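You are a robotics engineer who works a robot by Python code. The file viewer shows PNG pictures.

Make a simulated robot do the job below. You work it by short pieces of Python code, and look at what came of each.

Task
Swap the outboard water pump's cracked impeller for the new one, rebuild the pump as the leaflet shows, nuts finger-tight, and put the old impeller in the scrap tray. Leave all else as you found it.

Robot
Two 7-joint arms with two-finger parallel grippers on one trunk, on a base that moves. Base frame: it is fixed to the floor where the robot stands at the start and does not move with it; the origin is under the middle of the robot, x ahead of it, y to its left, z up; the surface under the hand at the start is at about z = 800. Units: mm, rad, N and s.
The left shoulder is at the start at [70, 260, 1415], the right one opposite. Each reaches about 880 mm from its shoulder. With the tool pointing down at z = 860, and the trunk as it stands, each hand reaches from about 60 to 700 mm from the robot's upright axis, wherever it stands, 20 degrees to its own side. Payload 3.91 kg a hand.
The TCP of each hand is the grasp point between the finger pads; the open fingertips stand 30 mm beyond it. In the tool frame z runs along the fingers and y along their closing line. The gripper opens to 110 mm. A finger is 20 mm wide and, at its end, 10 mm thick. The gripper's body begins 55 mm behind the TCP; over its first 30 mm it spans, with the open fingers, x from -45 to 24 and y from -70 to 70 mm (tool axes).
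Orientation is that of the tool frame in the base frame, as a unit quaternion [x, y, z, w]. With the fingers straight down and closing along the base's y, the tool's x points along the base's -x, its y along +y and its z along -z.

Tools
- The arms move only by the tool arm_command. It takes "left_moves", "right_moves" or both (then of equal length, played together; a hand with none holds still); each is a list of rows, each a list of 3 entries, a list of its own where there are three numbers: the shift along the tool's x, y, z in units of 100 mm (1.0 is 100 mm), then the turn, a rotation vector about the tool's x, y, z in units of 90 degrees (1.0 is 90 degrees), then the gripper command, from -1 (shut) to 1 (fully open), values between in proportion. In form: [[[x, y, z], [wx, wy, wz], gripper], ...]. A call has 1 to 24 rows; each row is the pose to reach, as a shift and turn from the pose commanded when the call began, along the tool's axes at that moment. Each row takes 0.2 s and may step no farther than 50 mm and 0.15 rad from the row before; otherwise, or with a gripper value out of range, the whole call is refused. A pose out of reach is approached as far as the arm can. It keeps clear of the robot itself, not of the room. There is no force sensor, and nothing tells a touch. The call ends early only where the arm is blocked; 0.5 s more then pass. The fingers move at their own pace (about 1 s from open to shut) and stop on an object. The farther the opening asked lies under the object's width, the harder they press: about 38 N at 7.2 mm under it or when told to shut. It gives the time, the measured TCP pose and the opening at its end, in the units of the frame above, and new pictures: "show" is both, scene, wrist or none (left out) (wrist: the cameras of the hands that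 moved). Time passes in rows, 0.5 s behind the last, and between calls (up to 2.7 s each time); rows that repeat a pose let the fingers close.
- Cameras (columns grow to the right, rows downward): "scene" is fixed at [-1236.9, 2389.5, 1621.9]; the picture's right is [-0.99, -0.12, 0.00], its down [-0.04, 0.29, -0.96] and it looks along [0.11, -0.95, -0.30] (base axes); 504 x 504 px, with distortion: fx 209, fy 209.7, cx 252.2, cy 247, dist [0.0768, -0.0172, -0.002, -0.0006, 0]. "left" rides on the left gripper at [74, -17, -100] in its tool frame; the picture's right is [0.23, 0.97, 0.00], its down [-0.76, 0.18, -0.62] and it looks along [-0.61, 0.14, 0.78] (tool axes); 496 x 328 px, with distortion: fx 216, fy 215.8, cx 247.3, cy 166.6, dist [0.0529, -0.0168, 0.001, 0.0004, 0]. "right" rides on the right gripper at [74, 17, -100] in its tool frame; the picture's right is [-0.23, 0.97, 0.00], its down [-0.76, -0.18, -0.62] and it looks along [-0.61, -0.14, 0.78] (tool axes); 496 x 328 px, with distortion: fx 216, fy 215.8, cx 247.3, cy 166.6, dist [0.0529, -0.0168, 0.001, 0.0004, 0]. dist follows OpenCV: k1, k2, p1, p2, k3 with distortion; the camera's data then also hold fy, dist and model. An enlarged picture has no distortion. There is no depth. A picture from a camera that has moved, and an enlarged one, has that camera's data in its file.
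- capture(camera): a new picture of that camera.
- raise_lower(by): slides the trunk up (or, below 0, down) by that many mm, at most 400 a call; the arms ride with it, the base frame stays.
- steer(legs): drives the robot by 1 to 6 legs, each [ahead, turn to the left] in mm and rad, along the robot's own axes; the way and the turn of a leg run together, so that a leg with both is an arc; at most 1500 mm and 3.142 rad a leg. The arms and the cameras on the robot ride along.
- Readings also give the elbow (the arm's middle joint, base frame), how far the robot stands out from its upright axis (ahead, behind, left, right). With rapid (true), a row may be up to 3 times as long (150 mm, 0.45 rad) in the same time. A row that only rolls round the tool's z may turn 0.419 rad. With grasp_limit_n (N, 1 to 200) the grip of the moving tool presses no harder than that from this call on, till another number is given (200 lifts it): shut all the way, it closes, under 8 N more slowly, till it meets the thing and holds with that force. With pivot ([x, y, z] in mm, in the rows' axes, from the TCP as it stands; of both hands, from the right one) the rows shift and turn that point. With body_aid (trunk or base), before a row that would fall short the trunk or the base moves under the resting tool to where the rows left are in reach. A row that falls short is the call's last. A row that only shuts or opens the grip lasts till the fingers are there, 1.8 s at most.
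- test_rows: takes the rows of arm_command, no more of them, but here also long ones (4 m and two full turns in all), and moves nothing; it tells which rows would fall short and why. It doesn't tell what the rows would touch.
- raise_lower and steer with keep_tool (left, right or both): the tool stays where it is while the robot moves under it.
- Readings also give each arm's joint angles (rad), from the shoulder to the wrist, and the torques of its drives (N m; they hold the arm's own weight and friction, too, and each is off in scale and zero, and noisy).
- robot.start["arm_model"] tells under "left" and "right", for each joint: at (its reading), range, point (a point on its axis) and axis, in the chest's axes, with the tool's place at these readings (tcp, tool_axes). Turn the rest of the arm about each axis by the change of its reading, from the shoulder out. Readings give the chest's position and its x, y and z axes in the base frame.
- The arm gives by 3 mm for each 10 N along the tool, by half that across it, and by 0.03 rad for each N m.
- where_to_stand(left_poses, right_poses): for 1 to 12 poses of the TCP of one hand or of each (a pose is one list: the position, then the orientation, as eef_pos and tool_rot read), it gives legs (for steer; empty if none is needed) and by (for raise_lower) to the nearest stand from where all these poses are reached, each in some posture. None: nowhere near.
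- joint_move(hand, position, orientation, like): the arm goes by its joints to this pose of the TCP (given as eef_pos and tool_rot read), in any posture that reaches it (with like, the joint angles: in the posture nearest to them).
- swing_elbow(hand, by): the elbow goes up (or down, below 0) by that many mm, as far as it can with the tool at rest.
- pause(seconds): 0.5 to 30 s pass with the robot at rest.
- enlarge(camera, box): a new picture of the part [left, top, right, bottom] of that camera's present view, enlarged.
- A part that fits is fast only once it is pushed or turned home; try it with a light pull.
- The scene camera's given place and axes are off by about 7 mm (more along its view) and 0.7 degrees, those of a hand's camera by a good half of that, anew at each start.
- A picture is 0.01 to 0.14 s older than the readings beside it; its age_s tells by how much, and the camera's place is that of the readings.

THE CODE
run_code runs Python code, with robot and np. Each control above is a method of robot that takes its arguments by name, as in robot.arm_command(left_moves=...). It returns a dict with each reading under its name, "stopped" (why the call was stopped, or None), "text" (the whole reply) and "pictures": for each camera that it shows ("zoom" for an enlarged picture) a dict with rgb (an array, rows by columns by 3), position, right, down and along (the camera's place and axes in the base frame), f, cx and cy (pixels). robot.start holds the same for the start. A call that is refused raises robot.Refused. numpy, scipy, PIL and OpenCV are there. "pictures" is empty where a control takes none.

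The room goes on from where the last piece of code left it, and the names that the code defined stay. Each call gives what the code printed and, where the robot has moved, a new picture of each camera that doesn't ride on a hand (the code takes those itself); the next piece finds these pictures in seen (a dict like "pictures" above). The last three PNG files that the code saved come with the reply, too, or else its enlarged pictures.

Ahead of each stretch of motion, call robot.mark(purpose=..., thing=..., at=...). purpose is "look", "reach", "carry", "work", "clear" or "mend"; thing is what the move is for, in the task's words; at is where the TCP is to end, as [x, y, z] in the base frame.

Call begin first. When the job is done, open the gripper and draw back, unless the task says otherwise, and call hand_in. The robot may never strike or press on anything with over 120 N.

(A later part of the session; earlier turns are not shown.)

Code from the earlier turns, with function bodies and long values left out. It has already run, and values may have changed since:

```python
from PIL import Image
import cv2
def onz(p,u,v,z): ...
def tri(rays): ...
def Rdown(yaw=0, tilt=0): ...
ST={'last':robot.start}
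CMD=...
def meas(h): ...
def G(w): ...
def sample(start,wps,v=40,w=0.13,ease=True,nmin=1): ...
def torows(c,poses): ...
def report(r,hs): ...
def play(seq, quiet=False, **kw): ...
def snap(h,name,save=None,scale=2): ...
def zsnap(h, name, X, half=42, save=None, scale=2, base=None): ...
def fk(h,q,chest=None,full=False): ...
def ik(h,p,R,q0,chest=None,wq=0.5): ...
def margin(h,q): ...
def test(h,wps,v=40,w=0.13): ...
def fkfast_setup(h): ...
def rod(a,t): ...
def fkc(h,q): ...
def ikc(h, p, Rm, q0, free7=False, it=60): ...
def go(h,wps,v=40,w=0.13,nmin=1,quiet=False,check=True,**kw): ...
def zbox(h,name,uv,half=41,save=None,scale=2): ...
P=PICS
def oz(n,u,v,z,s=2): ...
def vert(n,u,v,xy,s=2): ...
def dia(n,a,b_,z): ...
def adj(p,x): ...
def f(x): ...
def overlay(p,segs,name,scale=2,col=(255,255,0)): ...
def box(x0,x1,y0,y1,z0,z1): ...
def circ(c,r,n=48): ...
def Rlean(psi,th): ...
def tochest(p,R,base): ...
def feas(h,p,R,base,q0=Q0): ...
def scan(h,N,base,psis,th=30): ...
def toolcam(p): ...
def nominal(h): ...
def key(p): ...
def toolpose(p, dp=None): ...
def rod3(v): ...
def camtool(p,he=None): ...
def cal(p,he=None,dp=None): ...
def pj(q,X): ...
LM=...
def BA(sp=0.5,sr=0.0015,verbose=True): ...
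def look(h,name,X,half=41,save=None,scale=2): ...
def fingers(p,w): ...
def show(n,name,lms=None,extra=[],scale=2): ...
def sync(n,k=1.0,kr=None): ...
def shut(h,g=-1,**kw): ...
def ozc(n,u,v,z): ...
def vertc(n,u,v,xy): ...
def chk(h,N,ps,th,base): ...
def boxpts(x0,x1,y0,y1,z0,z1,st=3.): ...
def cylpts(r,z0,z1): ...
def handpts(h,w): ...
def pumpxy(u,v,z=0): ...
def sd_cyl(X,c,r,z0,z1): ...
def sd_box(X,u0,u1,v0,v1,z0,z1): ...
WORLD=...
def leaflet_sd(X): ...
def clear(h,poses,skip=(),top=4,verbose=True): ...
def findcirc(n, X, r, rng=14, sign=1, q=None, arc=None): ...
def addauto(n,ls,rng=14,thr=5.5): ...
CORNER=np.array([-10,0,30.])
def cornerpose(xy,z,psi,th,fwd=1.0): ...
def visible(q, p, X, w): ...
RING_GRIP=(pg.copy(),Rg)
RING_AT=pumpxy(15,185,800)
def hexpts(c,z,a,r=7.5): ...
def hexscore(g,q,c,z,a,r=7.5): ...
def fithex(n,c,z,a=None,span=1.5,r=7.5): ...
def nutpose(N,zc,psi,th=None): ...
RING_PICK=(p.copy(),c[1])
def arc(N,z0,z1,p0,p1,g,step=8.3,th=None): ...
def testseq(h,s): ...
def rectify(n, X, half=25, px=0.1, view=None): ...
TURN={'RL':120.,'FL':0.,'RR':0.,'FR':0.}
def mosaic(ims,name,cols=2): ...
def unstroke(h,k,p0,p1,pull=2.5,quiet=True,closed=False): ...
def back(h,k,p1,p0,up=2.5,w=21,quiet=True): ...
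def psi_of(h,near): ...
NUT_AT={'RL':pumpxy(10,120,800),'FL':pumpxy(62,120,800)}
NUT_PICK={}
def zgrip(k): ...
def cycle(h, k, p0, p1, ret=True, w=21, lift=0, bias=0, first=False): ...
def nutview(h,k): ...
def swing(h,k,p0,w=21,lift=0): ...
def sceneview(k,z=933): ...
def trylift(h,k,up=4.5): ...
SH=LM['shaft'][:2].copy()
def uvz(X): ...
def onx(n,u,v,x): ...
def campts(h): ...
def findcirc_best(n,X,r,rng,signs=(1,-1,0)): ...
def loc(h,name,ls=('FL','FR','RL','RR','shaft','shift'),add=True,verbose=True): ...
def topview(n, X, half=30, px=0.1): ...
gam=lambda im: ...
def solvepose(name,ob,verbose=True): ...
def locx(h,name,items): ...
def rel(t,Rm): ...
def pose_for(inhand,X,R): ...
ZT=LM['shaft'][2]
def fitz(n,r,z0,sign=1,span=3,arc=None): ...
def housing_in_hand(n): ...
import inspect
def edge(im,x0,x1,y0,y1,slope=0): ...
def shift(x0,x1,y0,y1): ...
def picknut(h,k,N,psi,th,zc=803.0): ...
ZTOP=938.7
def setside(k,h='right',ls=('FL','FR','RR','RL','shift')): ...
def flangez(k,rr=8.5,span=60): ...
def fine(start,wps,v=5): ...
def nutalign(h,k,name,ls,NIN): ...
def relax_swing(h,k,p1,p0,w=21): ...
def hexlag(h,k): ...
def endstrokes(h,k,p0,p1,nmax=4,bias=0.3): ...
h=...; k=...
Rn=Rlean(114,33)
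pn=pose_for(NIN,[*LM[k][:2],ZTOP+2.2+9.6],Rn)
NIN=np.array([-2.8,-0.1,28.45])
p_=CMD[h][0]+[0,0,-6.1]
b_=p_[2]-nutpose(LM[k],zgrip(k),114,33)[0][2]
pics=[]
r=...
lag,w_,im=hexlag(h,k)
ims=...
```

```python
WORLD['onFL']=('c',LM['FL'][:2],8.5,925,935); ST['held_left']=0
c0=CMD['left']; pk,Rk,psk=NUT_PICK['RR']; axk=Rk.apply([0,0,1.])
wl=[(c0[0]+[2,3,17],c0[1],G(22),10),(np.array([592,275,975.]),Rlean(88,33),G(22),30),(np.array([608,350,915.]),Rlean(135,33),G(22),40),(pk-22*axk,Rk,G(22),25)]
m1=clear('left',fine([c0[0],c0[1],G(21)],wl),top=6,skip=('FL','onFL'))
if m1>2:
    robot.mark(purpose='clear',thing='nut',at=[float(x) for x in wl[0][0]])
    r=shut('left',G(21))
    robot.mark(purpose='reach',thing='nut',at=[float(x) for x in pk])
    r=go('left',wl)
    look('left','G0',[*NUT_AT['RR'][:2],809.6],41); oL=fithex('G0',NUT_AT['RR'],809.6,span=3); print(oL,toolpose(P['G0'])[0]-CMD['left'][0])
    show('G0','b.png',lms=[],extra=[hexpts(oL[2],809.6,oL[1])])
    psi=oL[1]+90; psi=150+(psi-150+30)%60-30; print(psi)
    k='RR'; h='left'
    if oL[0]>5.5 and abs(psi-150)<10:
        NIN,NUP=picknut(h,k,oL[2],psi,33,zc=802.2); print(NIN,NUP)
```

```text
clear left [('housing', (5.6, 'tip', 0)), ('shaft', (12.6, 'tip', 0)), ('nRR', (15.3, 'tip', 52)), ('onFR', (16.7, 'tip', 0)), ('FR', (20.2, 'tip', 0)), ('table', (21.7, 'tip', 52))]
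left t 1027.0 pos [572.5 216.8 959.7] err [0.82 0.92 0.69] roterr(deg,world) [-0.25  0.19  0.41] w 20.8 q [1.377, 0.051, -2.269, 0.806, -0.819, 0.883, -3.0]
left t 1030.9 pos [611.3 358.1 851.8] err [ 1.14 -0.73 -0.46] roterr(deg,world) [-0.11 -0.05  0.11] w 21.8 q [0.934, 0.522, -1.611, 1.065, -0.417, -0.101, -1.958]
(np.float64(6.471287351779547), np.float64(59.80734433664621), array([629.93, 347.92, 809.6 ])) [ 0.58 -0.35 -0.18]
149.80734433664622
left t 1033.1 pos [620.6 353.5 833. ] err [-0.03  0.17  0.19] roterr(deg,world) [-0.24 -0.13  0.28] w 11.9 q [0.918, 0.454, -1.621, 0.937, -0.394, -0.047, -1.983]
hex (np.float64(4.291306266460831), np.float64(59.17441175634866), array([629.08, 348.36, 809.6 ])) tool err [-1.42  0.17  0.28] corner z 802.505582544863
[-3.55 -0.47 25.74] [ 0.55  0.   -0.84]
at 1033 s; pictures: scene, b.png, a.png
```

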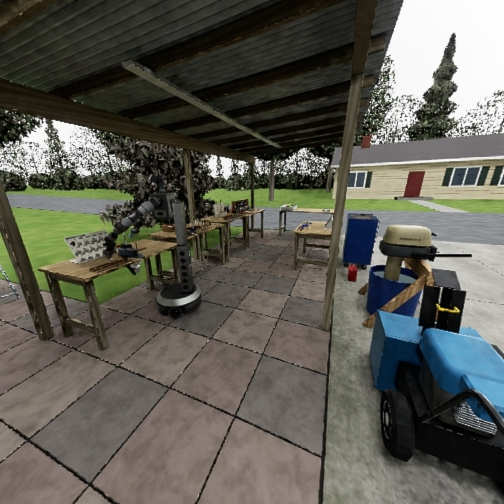

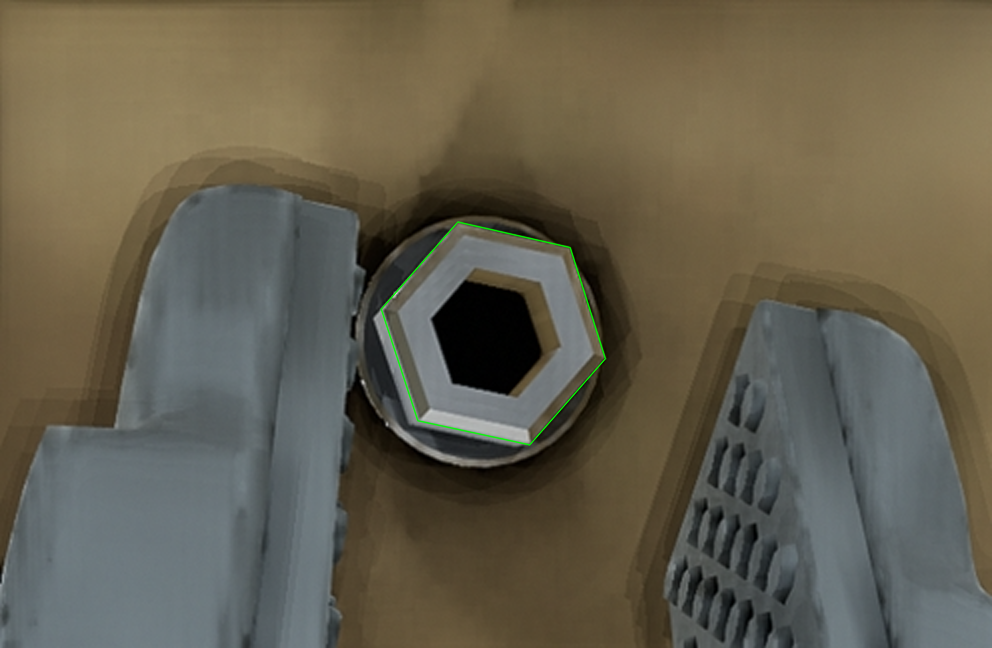

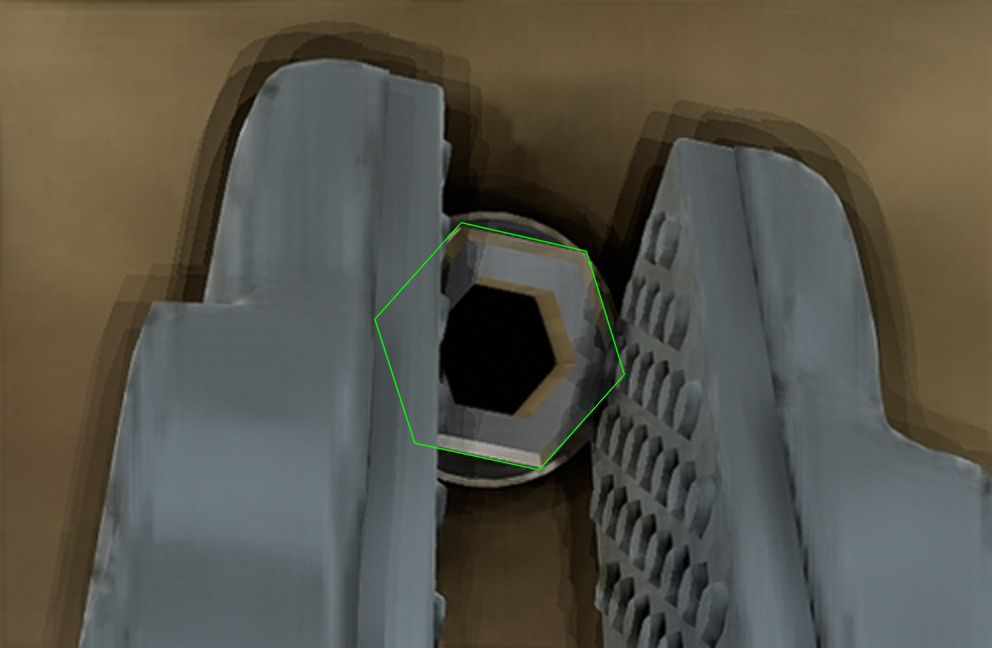

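```python
NIN=np.array([-3.55,-0.15,25.74]); WORLD.pop('nRR',None); ST['held_left']=12
c0=CMD[h]
for ps0 in (166,216,226):
    Rn=Rlean(ps0,33); pn=pose_for(NIN,[*LM[k][:2],ZTOP+2.2+9.6],Rn)
    wp=[(c0[0]+[0,0,30],c0[1],-1,20),(np.array([550,320,950.]),Rlean(155,33),-1,40),(np.array([478,255,992.]),Rlean(155+(ps0-155)*.55,33),-1,40),(pn+[-4,12,17],Rn,-1,25),(pn+[0,1,7],Rn,-1,10),(pn,Rn,-1,1.6)]
    m=clear(h,fine(c0,wp)[4:],top=5)
    print(ps0,testseq(h,sample(c0,wp))[:400])
    ST['held_left']=0
    clear(h,[(*nutpose(LM[k],928.1,p,33),G(21)) for p in np.linspace(ps0,ps0-(60 if ps0==166 else 120),13)],skip=(k,'housing')); ST['held_left']=12
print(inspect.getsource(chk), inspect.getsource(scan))
```

```text
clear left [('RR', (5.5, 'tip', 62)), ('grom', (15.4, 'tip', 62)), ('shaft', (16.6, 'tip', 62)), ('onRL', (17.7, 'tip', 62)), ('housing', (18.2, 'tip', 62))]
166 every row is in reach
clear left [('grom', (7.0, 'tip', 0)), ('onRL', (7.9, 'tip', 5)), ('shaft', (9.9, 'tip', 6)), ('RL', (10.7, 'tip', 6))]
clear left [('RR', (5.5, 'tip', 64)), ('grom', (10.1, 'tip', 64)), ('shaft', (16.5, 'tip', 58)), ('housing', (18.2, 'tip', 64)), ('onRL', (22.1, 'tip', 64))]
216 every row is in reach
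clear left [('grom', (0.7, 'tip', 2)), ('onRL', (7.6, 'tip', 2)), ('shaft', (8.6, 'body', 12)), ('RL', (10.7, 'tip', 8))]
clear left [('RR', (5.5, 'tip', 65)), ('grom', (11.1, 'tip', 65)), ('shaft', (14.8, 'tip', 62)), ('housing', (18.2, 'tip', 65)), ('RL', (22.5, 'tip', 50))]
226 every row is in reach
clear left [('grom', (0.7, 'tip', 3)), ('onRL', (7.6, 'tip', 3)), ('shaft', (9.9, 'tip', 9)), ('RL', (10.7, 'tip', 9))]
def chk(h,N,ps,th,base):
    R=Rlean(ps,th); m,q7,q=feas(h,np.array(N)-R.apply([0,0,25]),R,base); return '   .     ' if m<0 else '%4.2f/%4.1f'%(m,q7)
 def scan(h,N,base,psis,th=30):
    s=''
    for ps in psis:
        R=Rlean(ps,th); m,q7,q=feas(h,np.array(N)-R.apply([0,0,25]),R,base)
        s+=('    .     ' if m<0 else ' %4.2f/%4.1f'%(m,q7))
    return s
at 1033 s; pictures: scene
```

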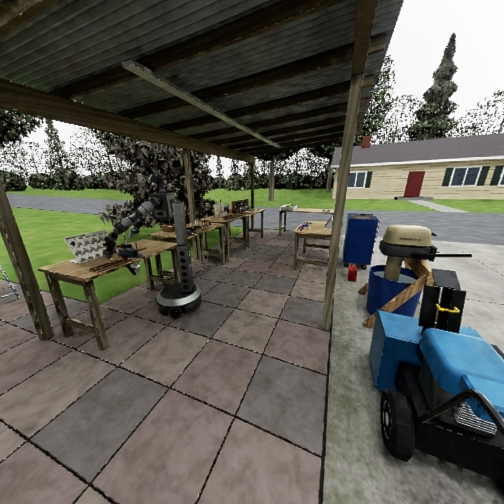

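```python
Rn=Rlean(166,33); pn=pose_for(NIN,[*LM[k][:2],ZTOP+2.2+9.6],Rn)
wp=[(c0[0]+[0,0,30],c0[1],-1,20),(np.array([550,320,950.]),Rlean(155,33),-1,40),(np.array([478,255,992.]),Rlean(161,33),-1,40),(pn+[-4,12,17],Rn,-1,25),(pn+[0,1,7],Rn,-1,10),(pn,Rn,-1,1.6)]
robot.mark(purpose='carry',thing='nut',at=[float(x) for x in pn])
r=go(h,wp)
e_,o=nutalign(h,k,'G2n',('FR','RL','FL','shift'),NIN)
```

```text
left t 1036.7 pos [474.9 188.4 975.6] err [-0.03 -1.34  1.58] roterr(deg,world) [-0.08 -0.1   0.09] w 11.8 q [0.99, 0.48, -1.616, 2.005, -0.927, -1.045, -0.951]
  weak RL 4.1
loc G2n ['FR', 'FL'] res [-0.33 -0.29  0.32 -0.18] corr [ 0.71 -0.01  0.19] vs cmd [-0.23 -1.24  1.1 ] [ 0.   -0.22  0.08]
fit in hand [-3.64  0.27 25.68] hex 16.9 s 5.1 nut-stud [-0.14 -1.23] bottom over stud top 3.3367626774185055 tq [15.99, -0.08, 6.81]
at 1037 s; pictures: scene, a.png
```

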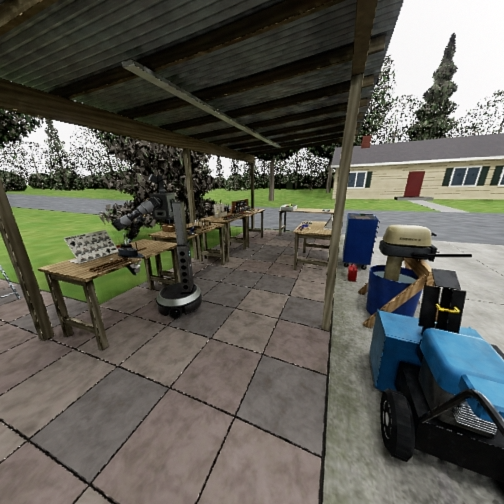

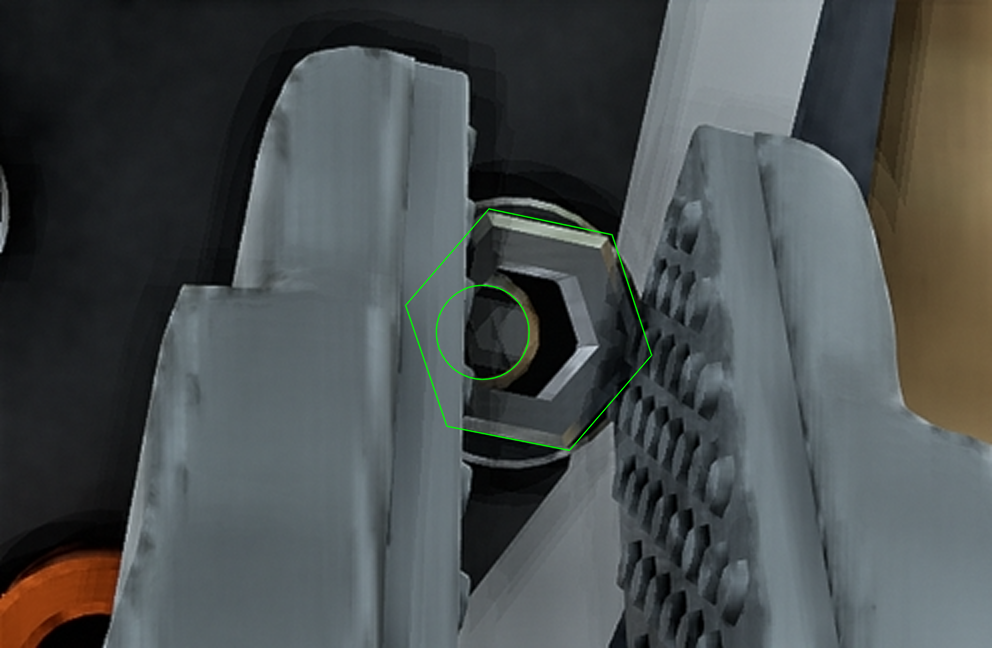

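```python
pn1=pn+[0.1,0.9,-2.0]
r=go(h,[(pn1,Rn,-1,1.0)])
e_,o=nutalign(h,k,'G3n',('FR','RL','FL','shift'),NIN)
if np.linalg.norm(e_)<0.9:
    r=go(h,[(pn1-0.6*e_+[0,0,-4.4],Rn,-1,1.2)])
    e_,o=nutalign(h,k,'G4n',('FR','RL','FL','shift'),NIN)
    setside('RR',ls=('FR','FL','RL','shift')); TURN[k]=1440; Image.fromarray(flangez(k)).save('c.png'); Image.fromarray(cv2.resize(P['tmpf']['rgb'],None,fx=2,fy=2)).save('b.png')
```

```text
left t 1037.9 pos [474.9 189.9 973.2] err [-0.13 -0.74  1.18] roterr(deg,world) [-0.08 -0.1   0.09] w 11.8 q [0.983, 0.485, -1.621, 2.002, -0.906, -1.045, -0.972]
  weak RL 4.0
loc G3n ['FR', 'FL'] res [-0.51 -0.36  0.32  0.39] corr [-0.07  0.21 -0.23] vs cmd [-1.25 -1.    0.58] [ 0.03 -0.11  0.1 ]
fit in hand [-3.64  0.44 25.68] hex 17.0 s 5.0 nut-stud [-1.1  -0.07] bottom over stud top 0.7962944741096862 tq [16.77, -0.87, 7.56]
at 1038 s; pictures: scene, a.png
```

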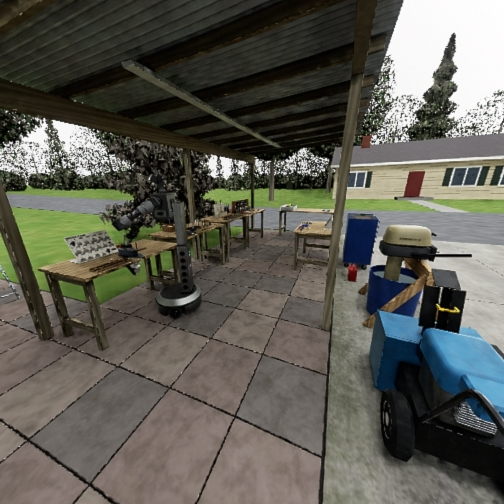

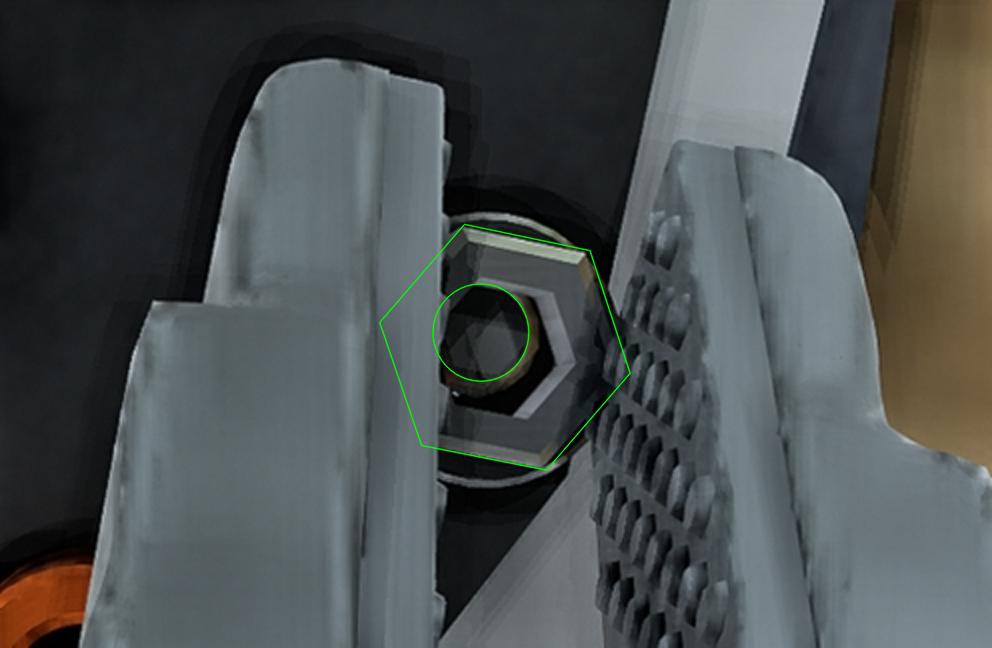

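```python
r=go(h,[(pn1+[0.8,0.1,-0.3],Rn,-1,0.8),(pn1+[0.8,0.1,-4.2],Rn,-1,1.2)])
e_,o=nutalign(h,k,'G4n',('FR','RL','FL','shift'),NIN)
setside('RR',ls=('FR','FL','RL','shift')); TURN[k]=1440; Image.fromarray(flangez(k)).save('c.png'); Image.fromarray(cv2.resize(P['tmpf']['rgb'],None,fx=2,fy=2)).save('b.png')
```

```text
left t 1039.3 pos [475.5 190.3 968.5] err [-0.33 -0.44  0.68] roterr(deg,world) [-0.08 -0.1   0.09] w 11.8 q [0.977, 0.489, -1.627, 1.988, -0.871, -1.042, -1.007]
  weak RL 3.8
loc G4n ['FR', 'FL'] res [ 0.19 -0.3   0.18  0.15] corr [ 0.19 -0.55  0.13] vs cmd [-0.2  -0.97  0.59] [-0.   -0.18  0.01]
fit in hand [-3.62 -0.49 25.69] hex 15.5 s 4.9 nut-stud [0.78 0.04] bottom over stud top -3.3784777896830747 tq [15.93, -0.1, 6.95]
loc tmpL ['FR', 'FL', 'RL', 'shift'] res [ 0.81  0.58 -0.15 -0.02  0.18  0.17 -0.5  -0.73] corr [ 0.29 -0.15 -0.26] vs cmd [-0.26  2.1   0.05] [-0.04 -0.21 -0.15]
at 1039 s; pictures: scene, a.png, c.png, b.png
```

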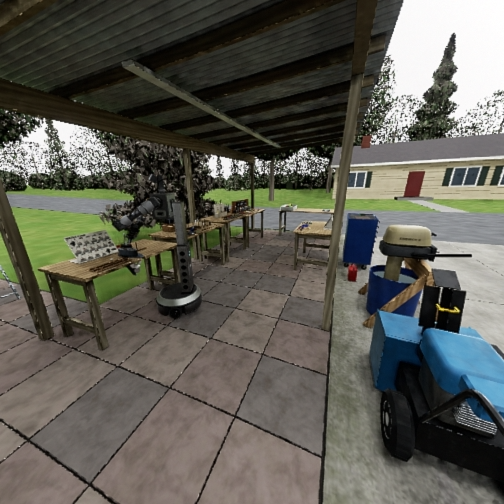

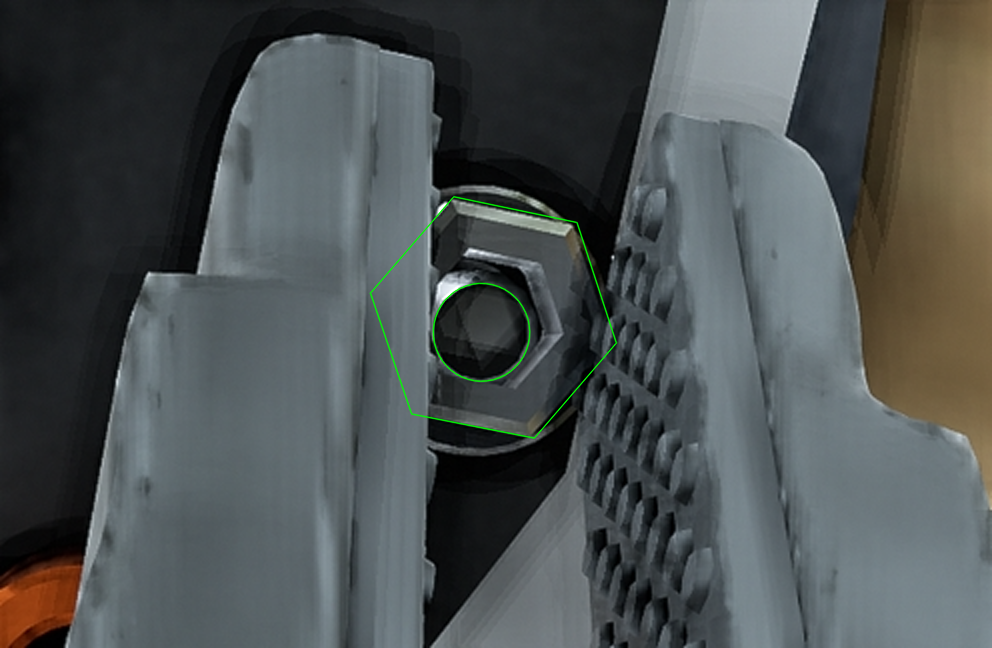

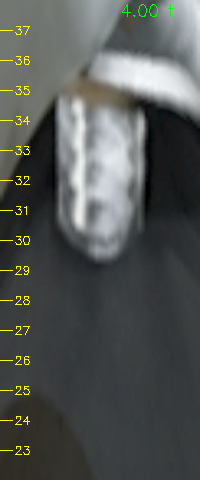

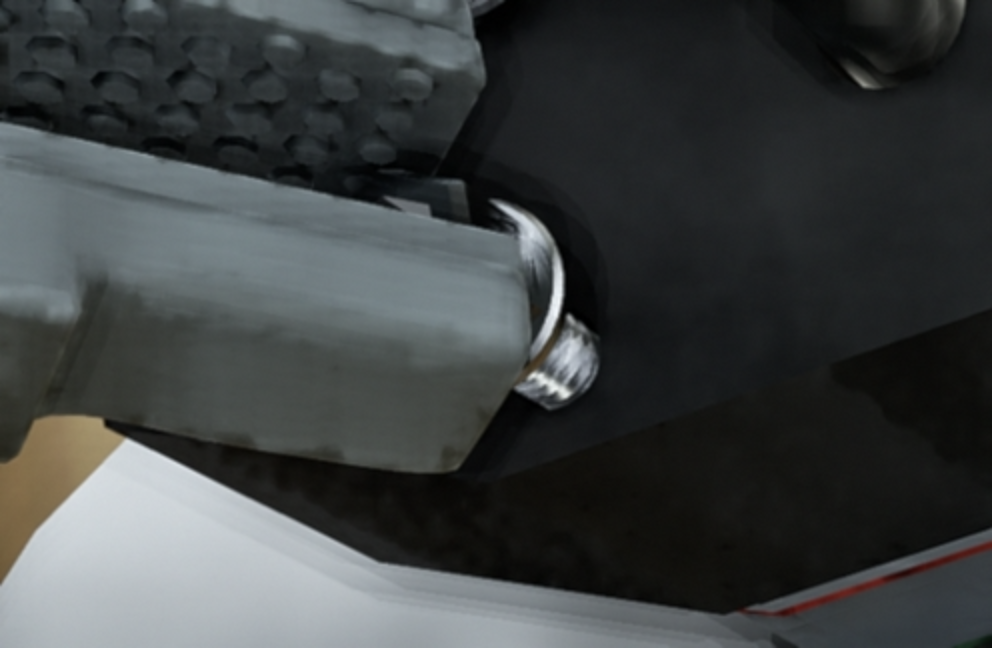

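```python
TURN[k]=1440
p_=CMD[h][0]+[-0.4,0,-5.8]; b_=p_[2]-nutpose(LM[k],zgrip(k),166,33)[0][2]; print('bias',b_, nutpose(LM[k],zgrip(k),166,33)[0]-p_)
robot.mark(purpose='work',thing='nut',at=[float(x) for x in p_])
r=go(h,[(p_,Rn,-1,1.8)]); print(r[h+'_joint torques'])
pics=[flangez(k)]
r=cycle(h,k,166,106,ret=True,bias=b_,first=True); pics.append(flangez(k)); ims=[nutview(h,k)]
for i in range(3):
    r=cycle(h,k,166,106,ret=True,bias=-0.3)
    if r['stopped']: break
    pics.append(flangez(k))
ims.append(nutview(h,k))
mosaic(ims,'a.png'); mosaic(pics,'c.png',cols=len(pics))
```

```text
bias -1.6856583952943538 [-0.18 -0.92  1.69]
left t 1040.5 pos [475.2 190.3 965.1] err [-0.23 -0.44  3.08] roterr(deg,world) [ 0.03 -0.11  0.12] w 11.8 q [0.97, 0.492, -1.632, 1.981, -0.838, -1.044, -1.038]
[13.96, -0.01, 5.02, 3.28, 0.53, -0.09, 0.02]
RR turns 3.83 t 1044.2 hex 18.0 s 7.4 nut in tool [-4.49 -1.5  26.99] w 21.0 err [-1.86 -1.35  1.11]
RR turns 3.33 t 1057.9 hex 17.1 s 7.0 nut in tool [-4.65 -0.36 26.21] w 21.0 err [-0.27  1.05  0.57]
at 1058 s; pictures: scene, a.png, c.png
```

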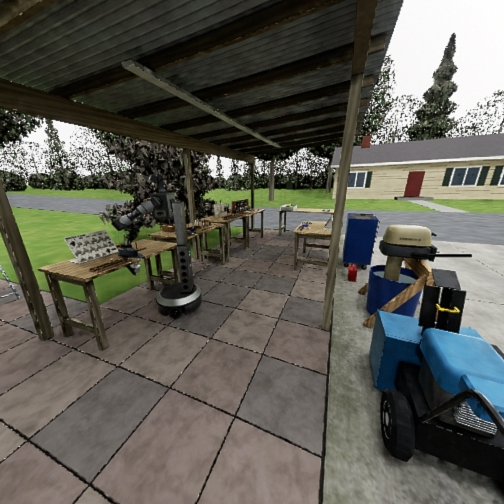

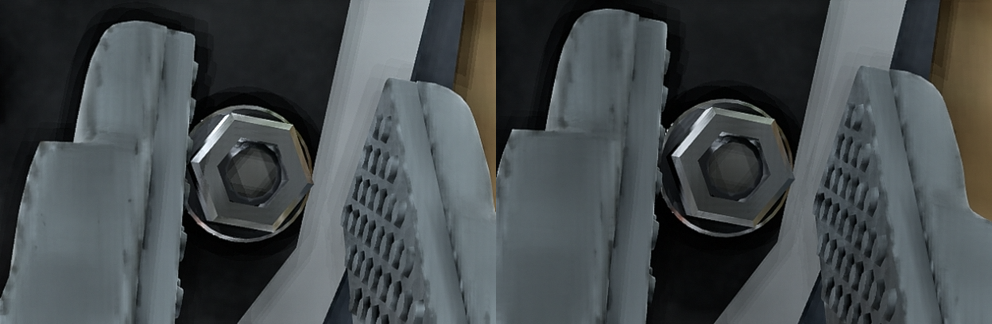

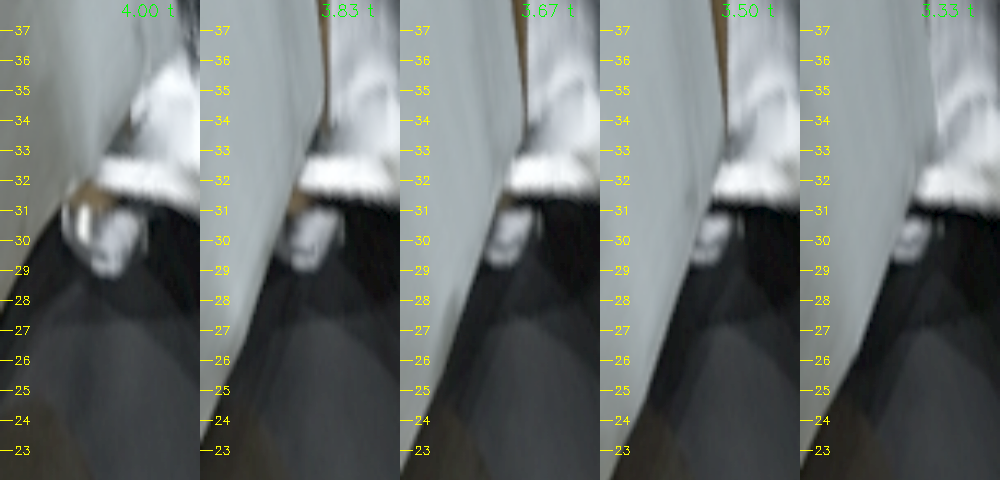

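```python
pics=[]
for i in range(5,25):
    r=cycle(h,k,166,106,ret=(i<24),bias=0.2)
    if r['stopped']: break
    if i in (10,16,22): pics.append(flangez(k)); nutview(h,k)
lag,w_,im=hexlag(h,k); ims=[im]
if not r['stopped'] and not (lag>9 and w_>12.4):
    ims+=endstrokes(h,k,166,106,2,bias=0.3)
pics.append(flangez(k)); print(TURN[k])
mosaic(ims,'a.png'); mosaic(pics,'c.png',cols=len(pics))
```

```text
RR turns 2.33 t 1084.7 hex 15.3 s 8.0 nut in tool [-4.35 -1.87 26.16] w 21.0 err [-0.4  -1.31  0.43]
RR turns 1.33 t 1111.2 hex 17.7 s 7.5 nut in tool [-4.71 -2.33 25.02] w 21.0 err [-0.14 -2.7  -0.36]
RR turns 0.33 t 1137.7 hex 14.3 s 6.6 nut in tool [-3.12 -1.34 25.88] w 21.0 err [-0.81 -0.7  -0.49]
RR psi -254 hex 17.6 lag 1.7 s 4.3 w 12.1 tq [15.8, -1.08, 5.23, 3.88, 0.42, 0.81, -0.06] err [ 0.01 -0.79  0.11]
RR psi -218 hex 52.6 lag 1.0 s 5.4 w 12.1 tq [16.29, -2.0, 7.17, 4.95, 1.48, 0.52, -0.29] err [-0.48 -0.08 -0.08]
RR psi -254 hex 45.7 lag 29.5 s 5.7 w 13.9 tq [16.73, -0.15, 6.78, 3.6, 0.79, 0.48, -0.02] err [-0.52 -0.08 -0.33]
-60
at 1150 s; pictures: scene, a.png, c.png
```

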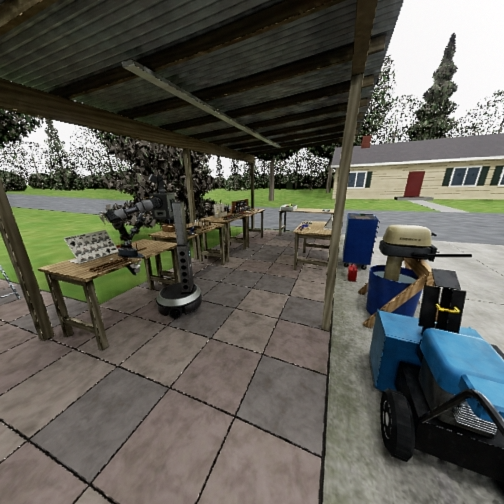

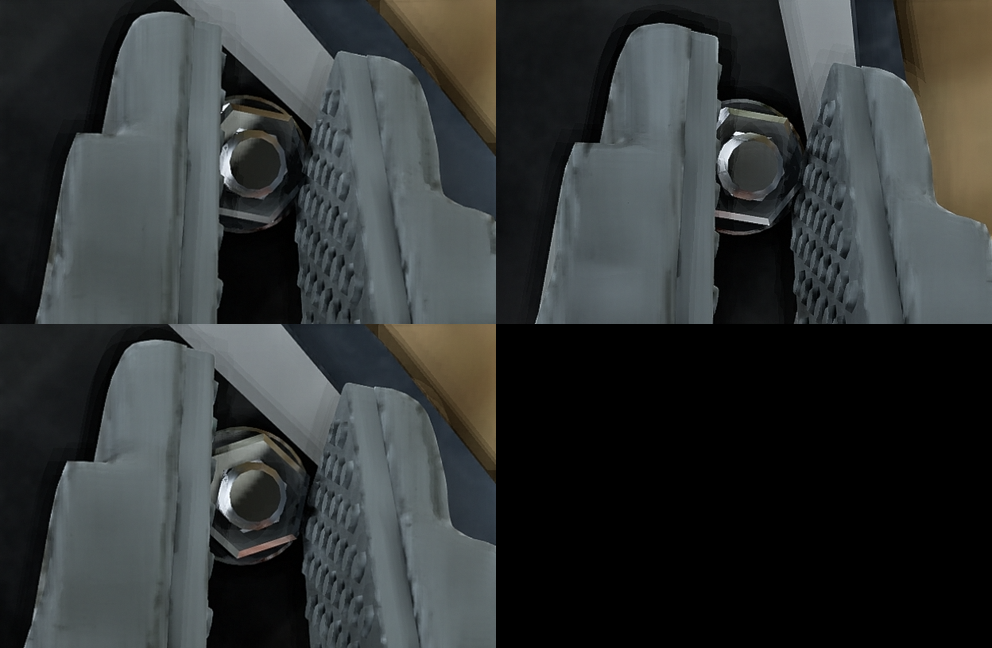

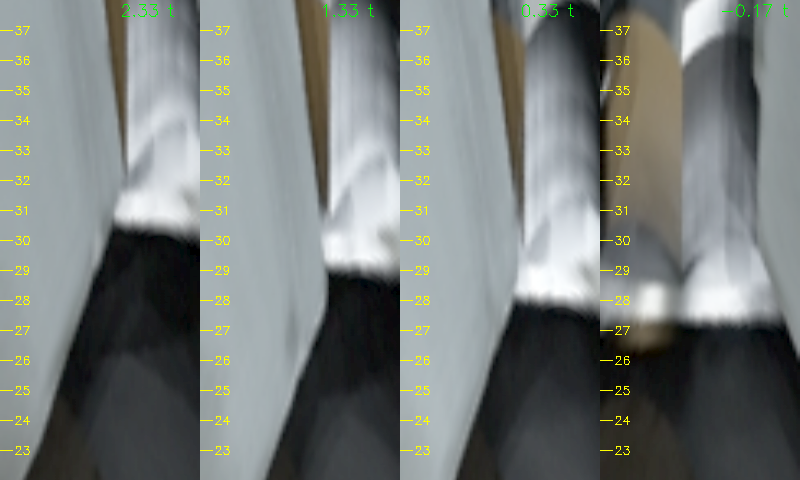

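```python
WORLD['onRR']=('c',LM['RR'][:2],8.5,925,935); ST['held_left']=0
print(RING_GRIP, RING_PICK, RING_AT)
ims=[cv2.resize(P[n]['rgb'],(496,324)) for n in ['K2_ring','K2z','K3','L1','L2','K1']]
mosaic(ims,'a.png',cols=3)
for n in ['K2z','K3','L1','L2']:
    t,Rm=toolpose(P[n]); print(n,t,(t+Rm@CORNER))
look('scene','H0s',[*RING_AT[:2],805],14); look('scene','H1s',[*SH[:2],930],14)
A_=rectify('H0s',[*RING_AT[:2],805],half=25); B_=rectify('G1s',[*SH[:2],931],half=25)
mosaic([A_,B_],'c.png')
c0=CMD['left']
pr_,Rr_=cornerpose(RING_AT,801.8,148,52); axk=Rr_.apply([0,0,1.]); print(pr_)
wl=[(c0[0]+[-2,1,18],c0[1],G(22),10),(np.array([476,262,990.]),Rlean(118,38),G(30),30),(np.array([535,365,930.]),Rlean(140,48),G(38),40),(pr_+[-8,5,24],Rr_,G(38),25)]
m1=clear('left',fine([c0[0],c0[1],G(21)],wl+[(pr_,Rr_,G(38))]),top=8,skip=('RR','onRR'))
print(testseq('left',sample(c0,wl+[(pr_,Rr_,G(38))])))
pg_,Rg_=cornerpose(SH,927,148,52); clear('left',[(pg_,Rg_,G(26)),(pg_,Rg_,G(36))],top=7)
```

```text
(array([512.3 , 205.67, 952.05]), Rotation.from_matrix(array([[ 0.52, -0.53,  0.67],
                            [-0.33, -0.85, -0.42],
                            [ 0.79,  0.  , -0.62]]))) (array([574.67, 380.49, 829.45]), Rotation.from_matrix(array([[ 0.52, -0.53,  0.67],
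                            [-0.33, -0.85, -0.42],
                            [ 0.79,  0.  , -0.62]]))) [588.65 371.75 800.  ]
K2z [512.14 205.32 953.91] [526.93 195.97 927.57]
K3 [512.08 204.58 969.56] [526.87 195.28 943.2 ]
L1 [573.81 379.31 834.29] [588.61 370.06 807.92]
L2 [573.67 379.88 830.92] [588.48 370.69 804.54]
[574.67 380.49 828.15]
clear left [('table', (1.8, 'tip', 66)), ('ring', (5.0, 'tip', 64)), ('housing', (5.7, 'tip', 0)), ('shaft', (10.2, 'finger', 0)), ('rails', (10.6, 'body', 66)), ('grom', (11.1, 'tip', 7)), ('RL', (13.1, 'tip', 8)), ('onRL', (15.7, 'tip', 7))]
every row is in reach
clear left [('housing', (1.8, 'tip', 1)), ('RR', (6.3, 'finger', 1)), ('onRR', (6.6, 'tip', 1)), ('shaft', (6.8, 'tip', 0)), ('onFL', (10.1, 'tip', 1)), ('FL', (12.2, 'tip', 1)), ('onRL', (13.7, 'finger', 0))]
at 1150 s; pictures: scene, a.png, c.png
```

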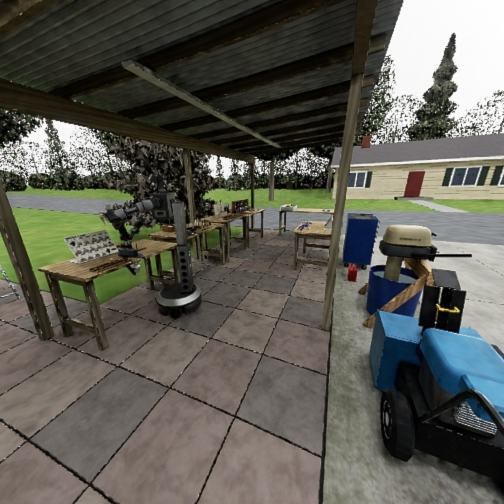

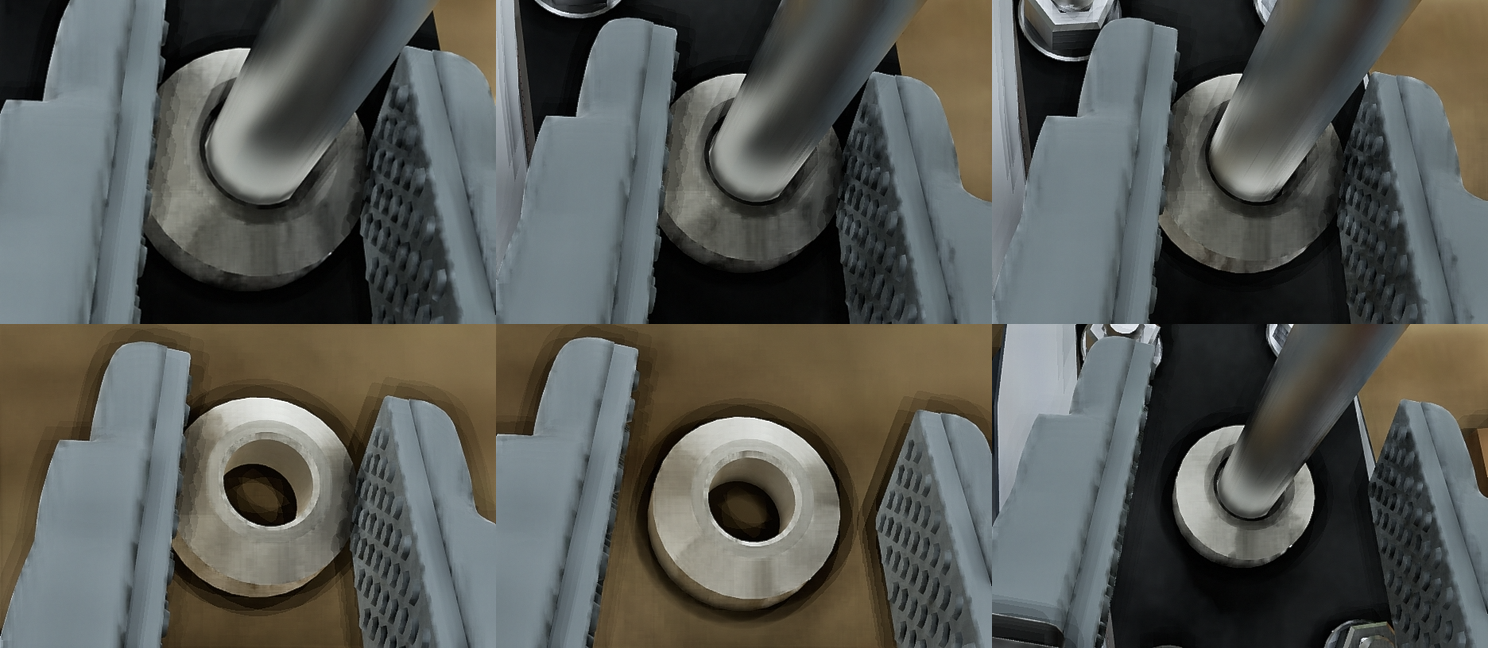

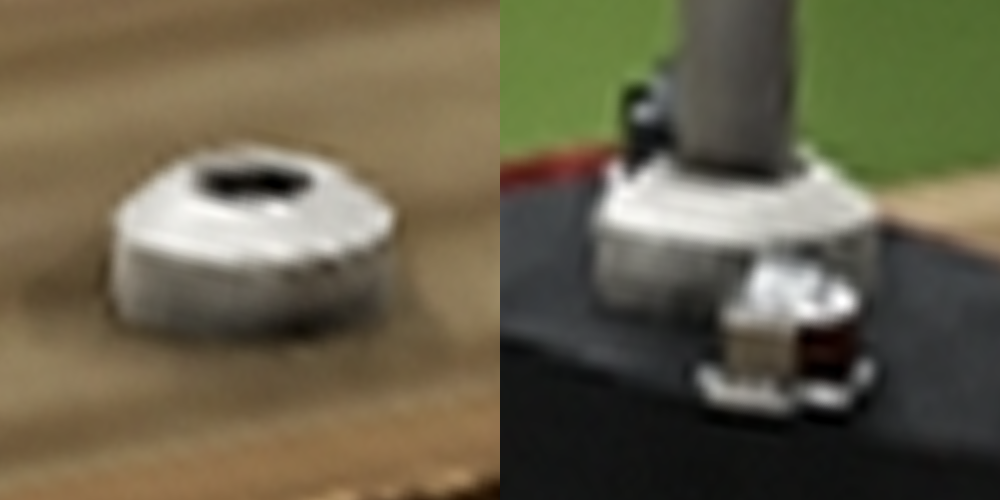

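```python
robot.mark(purpose='clear',thing='nut',at=[float(x) for x in wl[0][0]])
r=shut('left',G(21))
robot.mark(purpose='reach',thing='white ring',at=[float(x) for x in pr_])
r=go('left',wl)
X=np.array([*RING_AT[:2],808.]); look('left','I0',X,50)
uv,s=findcirc('I0',X,14,30,1); XR=ozc('I0',*uv,808); print(uv,s,XR,toolpose(P['I0'])[0]-CMD['left'][0])
show('I0','a.png',lms=[],extra=[circ(XR,14),circ([*XR[:2],812],6.6),circ([*XR[:2],800],14)])
look('scene','I0s',[*SH[:2],930],20,'c.png')
```

```text
left t 1150.9 pos [483.  196.8 958.8] err [ 0.29 -0.75 -0.21] roterr(deg,world) [ 0.05 -0.05  0.13] w 20.9 q [1.272, 0.543, -1.993, 1.758, -0.496, -0.126, -2.035]
left t 1154.6 pos [565.9 384.9 853.1] err [-0.77 -0.59  0.95] roterr(deg,world) [0.12 0.06 0.28] w 38.1 q [0.841, 0.688, -1.812, 1.175, 0.147, 0.094, -1.974]
[504.15 348.88] 9.513769374152204 [586.8  372.59 808.  ] [-1.4   0.25  0.74]
at 1155 s; pictures: scene, a.png, c.png
```

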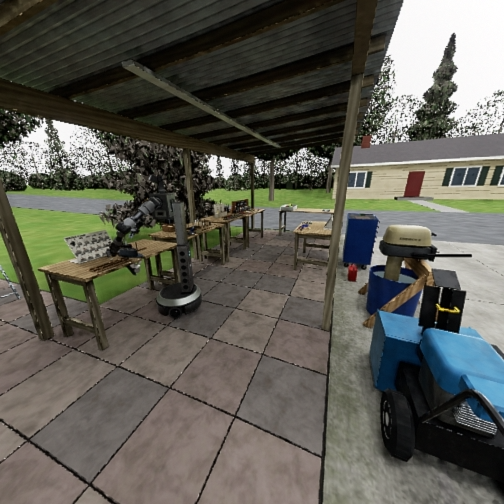

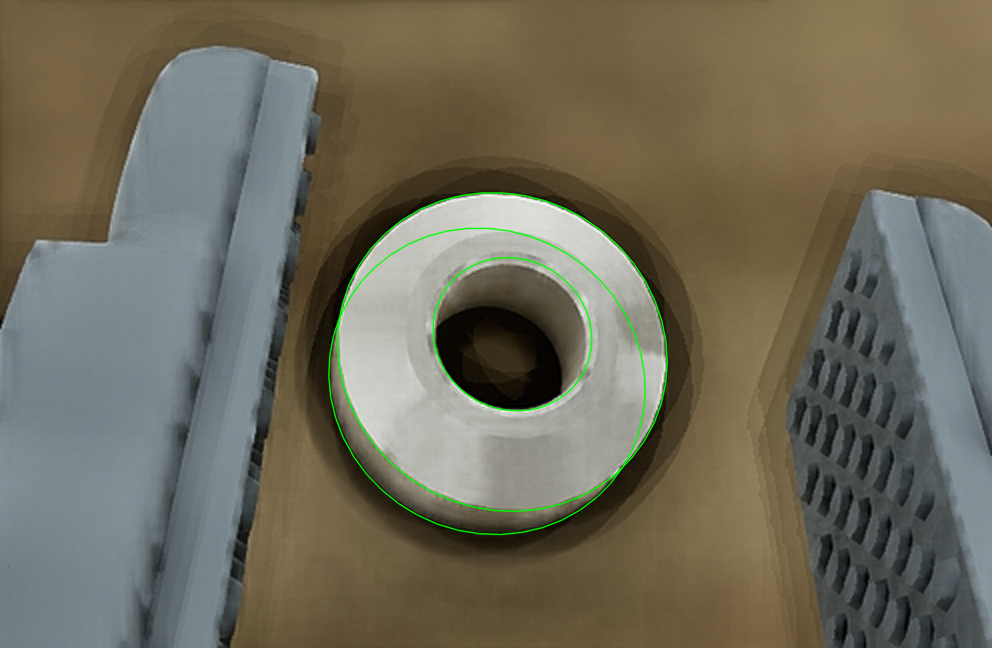

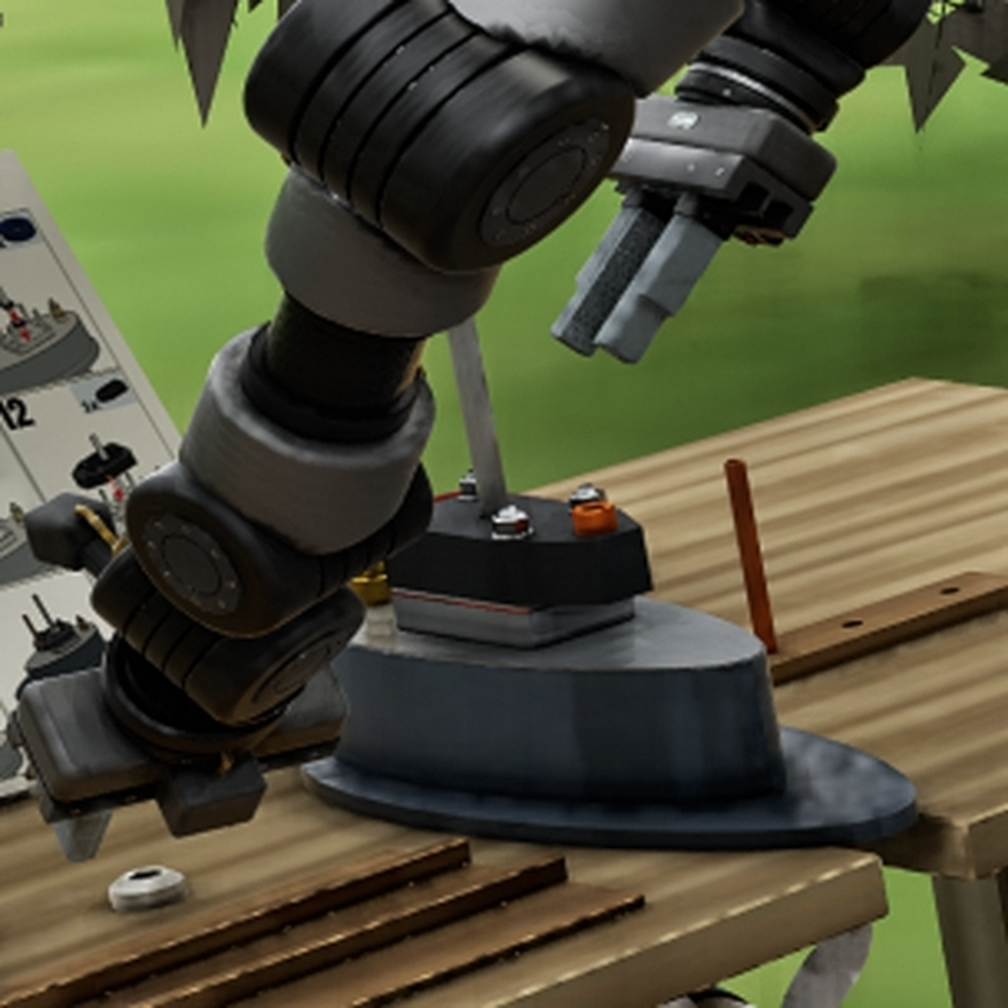

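```python
pr_,Rr_=cornerpose(XR+[0.6,0,0],802.0,148,52)
r=go('left',[(pr_+[-2,1,7],Rr_,G(38),10),(pr_,Rr_,G(38),3)],quiet=True)
r=shut('left',-1)
X=XR.copy(); look('left','I1',X,50); t,Rm=toolpose(P['I1'])
uv,s=findcirc('I1',X,14,24,1); XR2=ozc('I1',*uv,808); print(uv,s,XR2,'tool err',t-CMD['left'][0],'corner',t+Rm@CORNER)
RIN=Rm.T@(XR2-t); RUP=Rm.T@np.array([0,0,1.]); print(RIN,RUP)
show('I1','a.png',lms=[],extra=[circ(XR2,14),circ([*XR2[:2],812],6.6),circ([*XR2[:2],800],14)])
```

```text
left t 1156.7 pos [572.4 380.8 828.4] err [-1.02 -0.53  0.05] roterr(deg,world) [-0.07 -0.04  0.07] w 26.2 q [0.803, 0.614, -1.801, 1.038, 0.166, 0.154, -1.97]
[513.82 341.21] 4.726053366868223 [585.89 372.34 808.  ] tool err [-1.64 -0.72 -0.6 ] corner [586.68 371.41 801.42]
[-5.52 -0.39 25.04] [ 0.79 -0.   -0.61]
at 1157 s; pictures: scene, a.png
```

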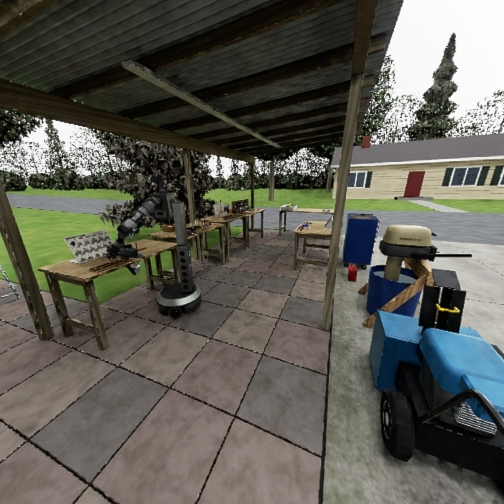

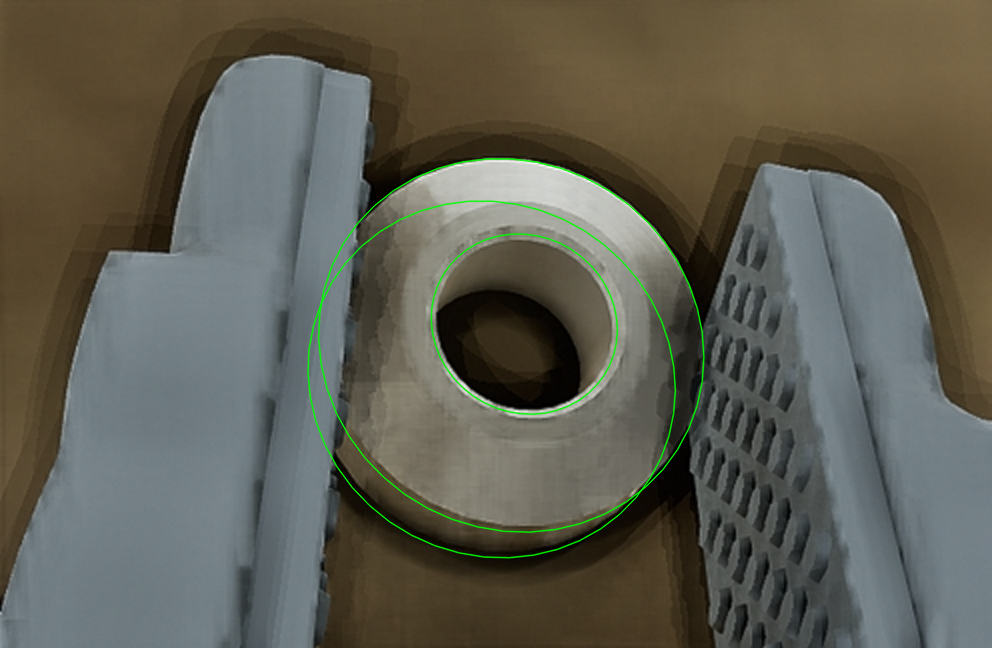

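```python
WORLD.pop('ring',None); ST['held_left']=26; WORLD['housing']=('b',-82,47,-30,30,890,926.2)
c0=CMD['left']; ph_=pose_for(RIN,[*SH[:2],ZT+4+8],Rr_); print(ph_)
wp=[(c0[0]+[-1,0,30],Rr_,-1,20),(np.array([540,325,1000.]),Rr_,-1,42),(ph_+[3,45,14],Rr_,-1,42),(ph_+[0,4,10],Rr_,-1,20),(ph_,Rr_,-1,3)]
m=clear('left',fine(c0,wp)[4:],top=6)
if m>2:
    robot.mark(purpose='carry',thing='white ring',at=[float(x) for x in ph_])
    r=go('left',wp)
    t,Rm=loc('left','I2',ls=('FL','FR','RL','RR','shift'))
    X=t+Rm@RIN; look('left','I2z',X,50)
    uv,s=findcirc('I2z',X+[0,0,4],6.5,10,-1); Xb=ozc('I2z',*uv,X[2]+4); print('bore',s,Xb-X,'ring-shaft',X[:2]-SH[:2],'bottom over top',X[2]-8-ZT)
    show('I2z','a.png',lms=[],extra=[circ(X,14),circ(X+[0,0,4],6.6),circ([*SH[:2],ZT],4.6)])
    look('scene','I2s',[*SH[:2],ZT],14); Image.fromarray(rectify('I2s',[*SH[:2],ZT],half=35)).save('c.png')
```

```text
[ 511.48  205.55 1095.31]
clear left [('shaft', (8.4, 'tip', 71)), ('table', (24.3, 'tip', 0)), ('rails', (33.1, 'body', 0)), ('housing', (81.1, 'body', 20)), ('onRL', (84.2, 'tip', 35)), ('case', (84.4, 'body', 10))]
left t 1160.1 pos [ 513.6  204.7 1097. ] err [ 2.12 -0.85  1.69] roterr(deg,world) [0.06 0.03 0.11] w 26.2 q [1.234, 0.737, -1.787, 2.19, -0.274, -0.78, -1.588]
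loc I2 [] res [] corr [0. 0. 0.] vs cmd [ 1.4  -0.57  1.57] [ 0.11 -0.07  0.09]
bore 4.45655233848588 [0.66 0.16 4.  ] ring-shaft [ 1.43 -0.51] bottom over top 5.577486509931532
at 1160 s; pictures: scene, a.png, c.png
```

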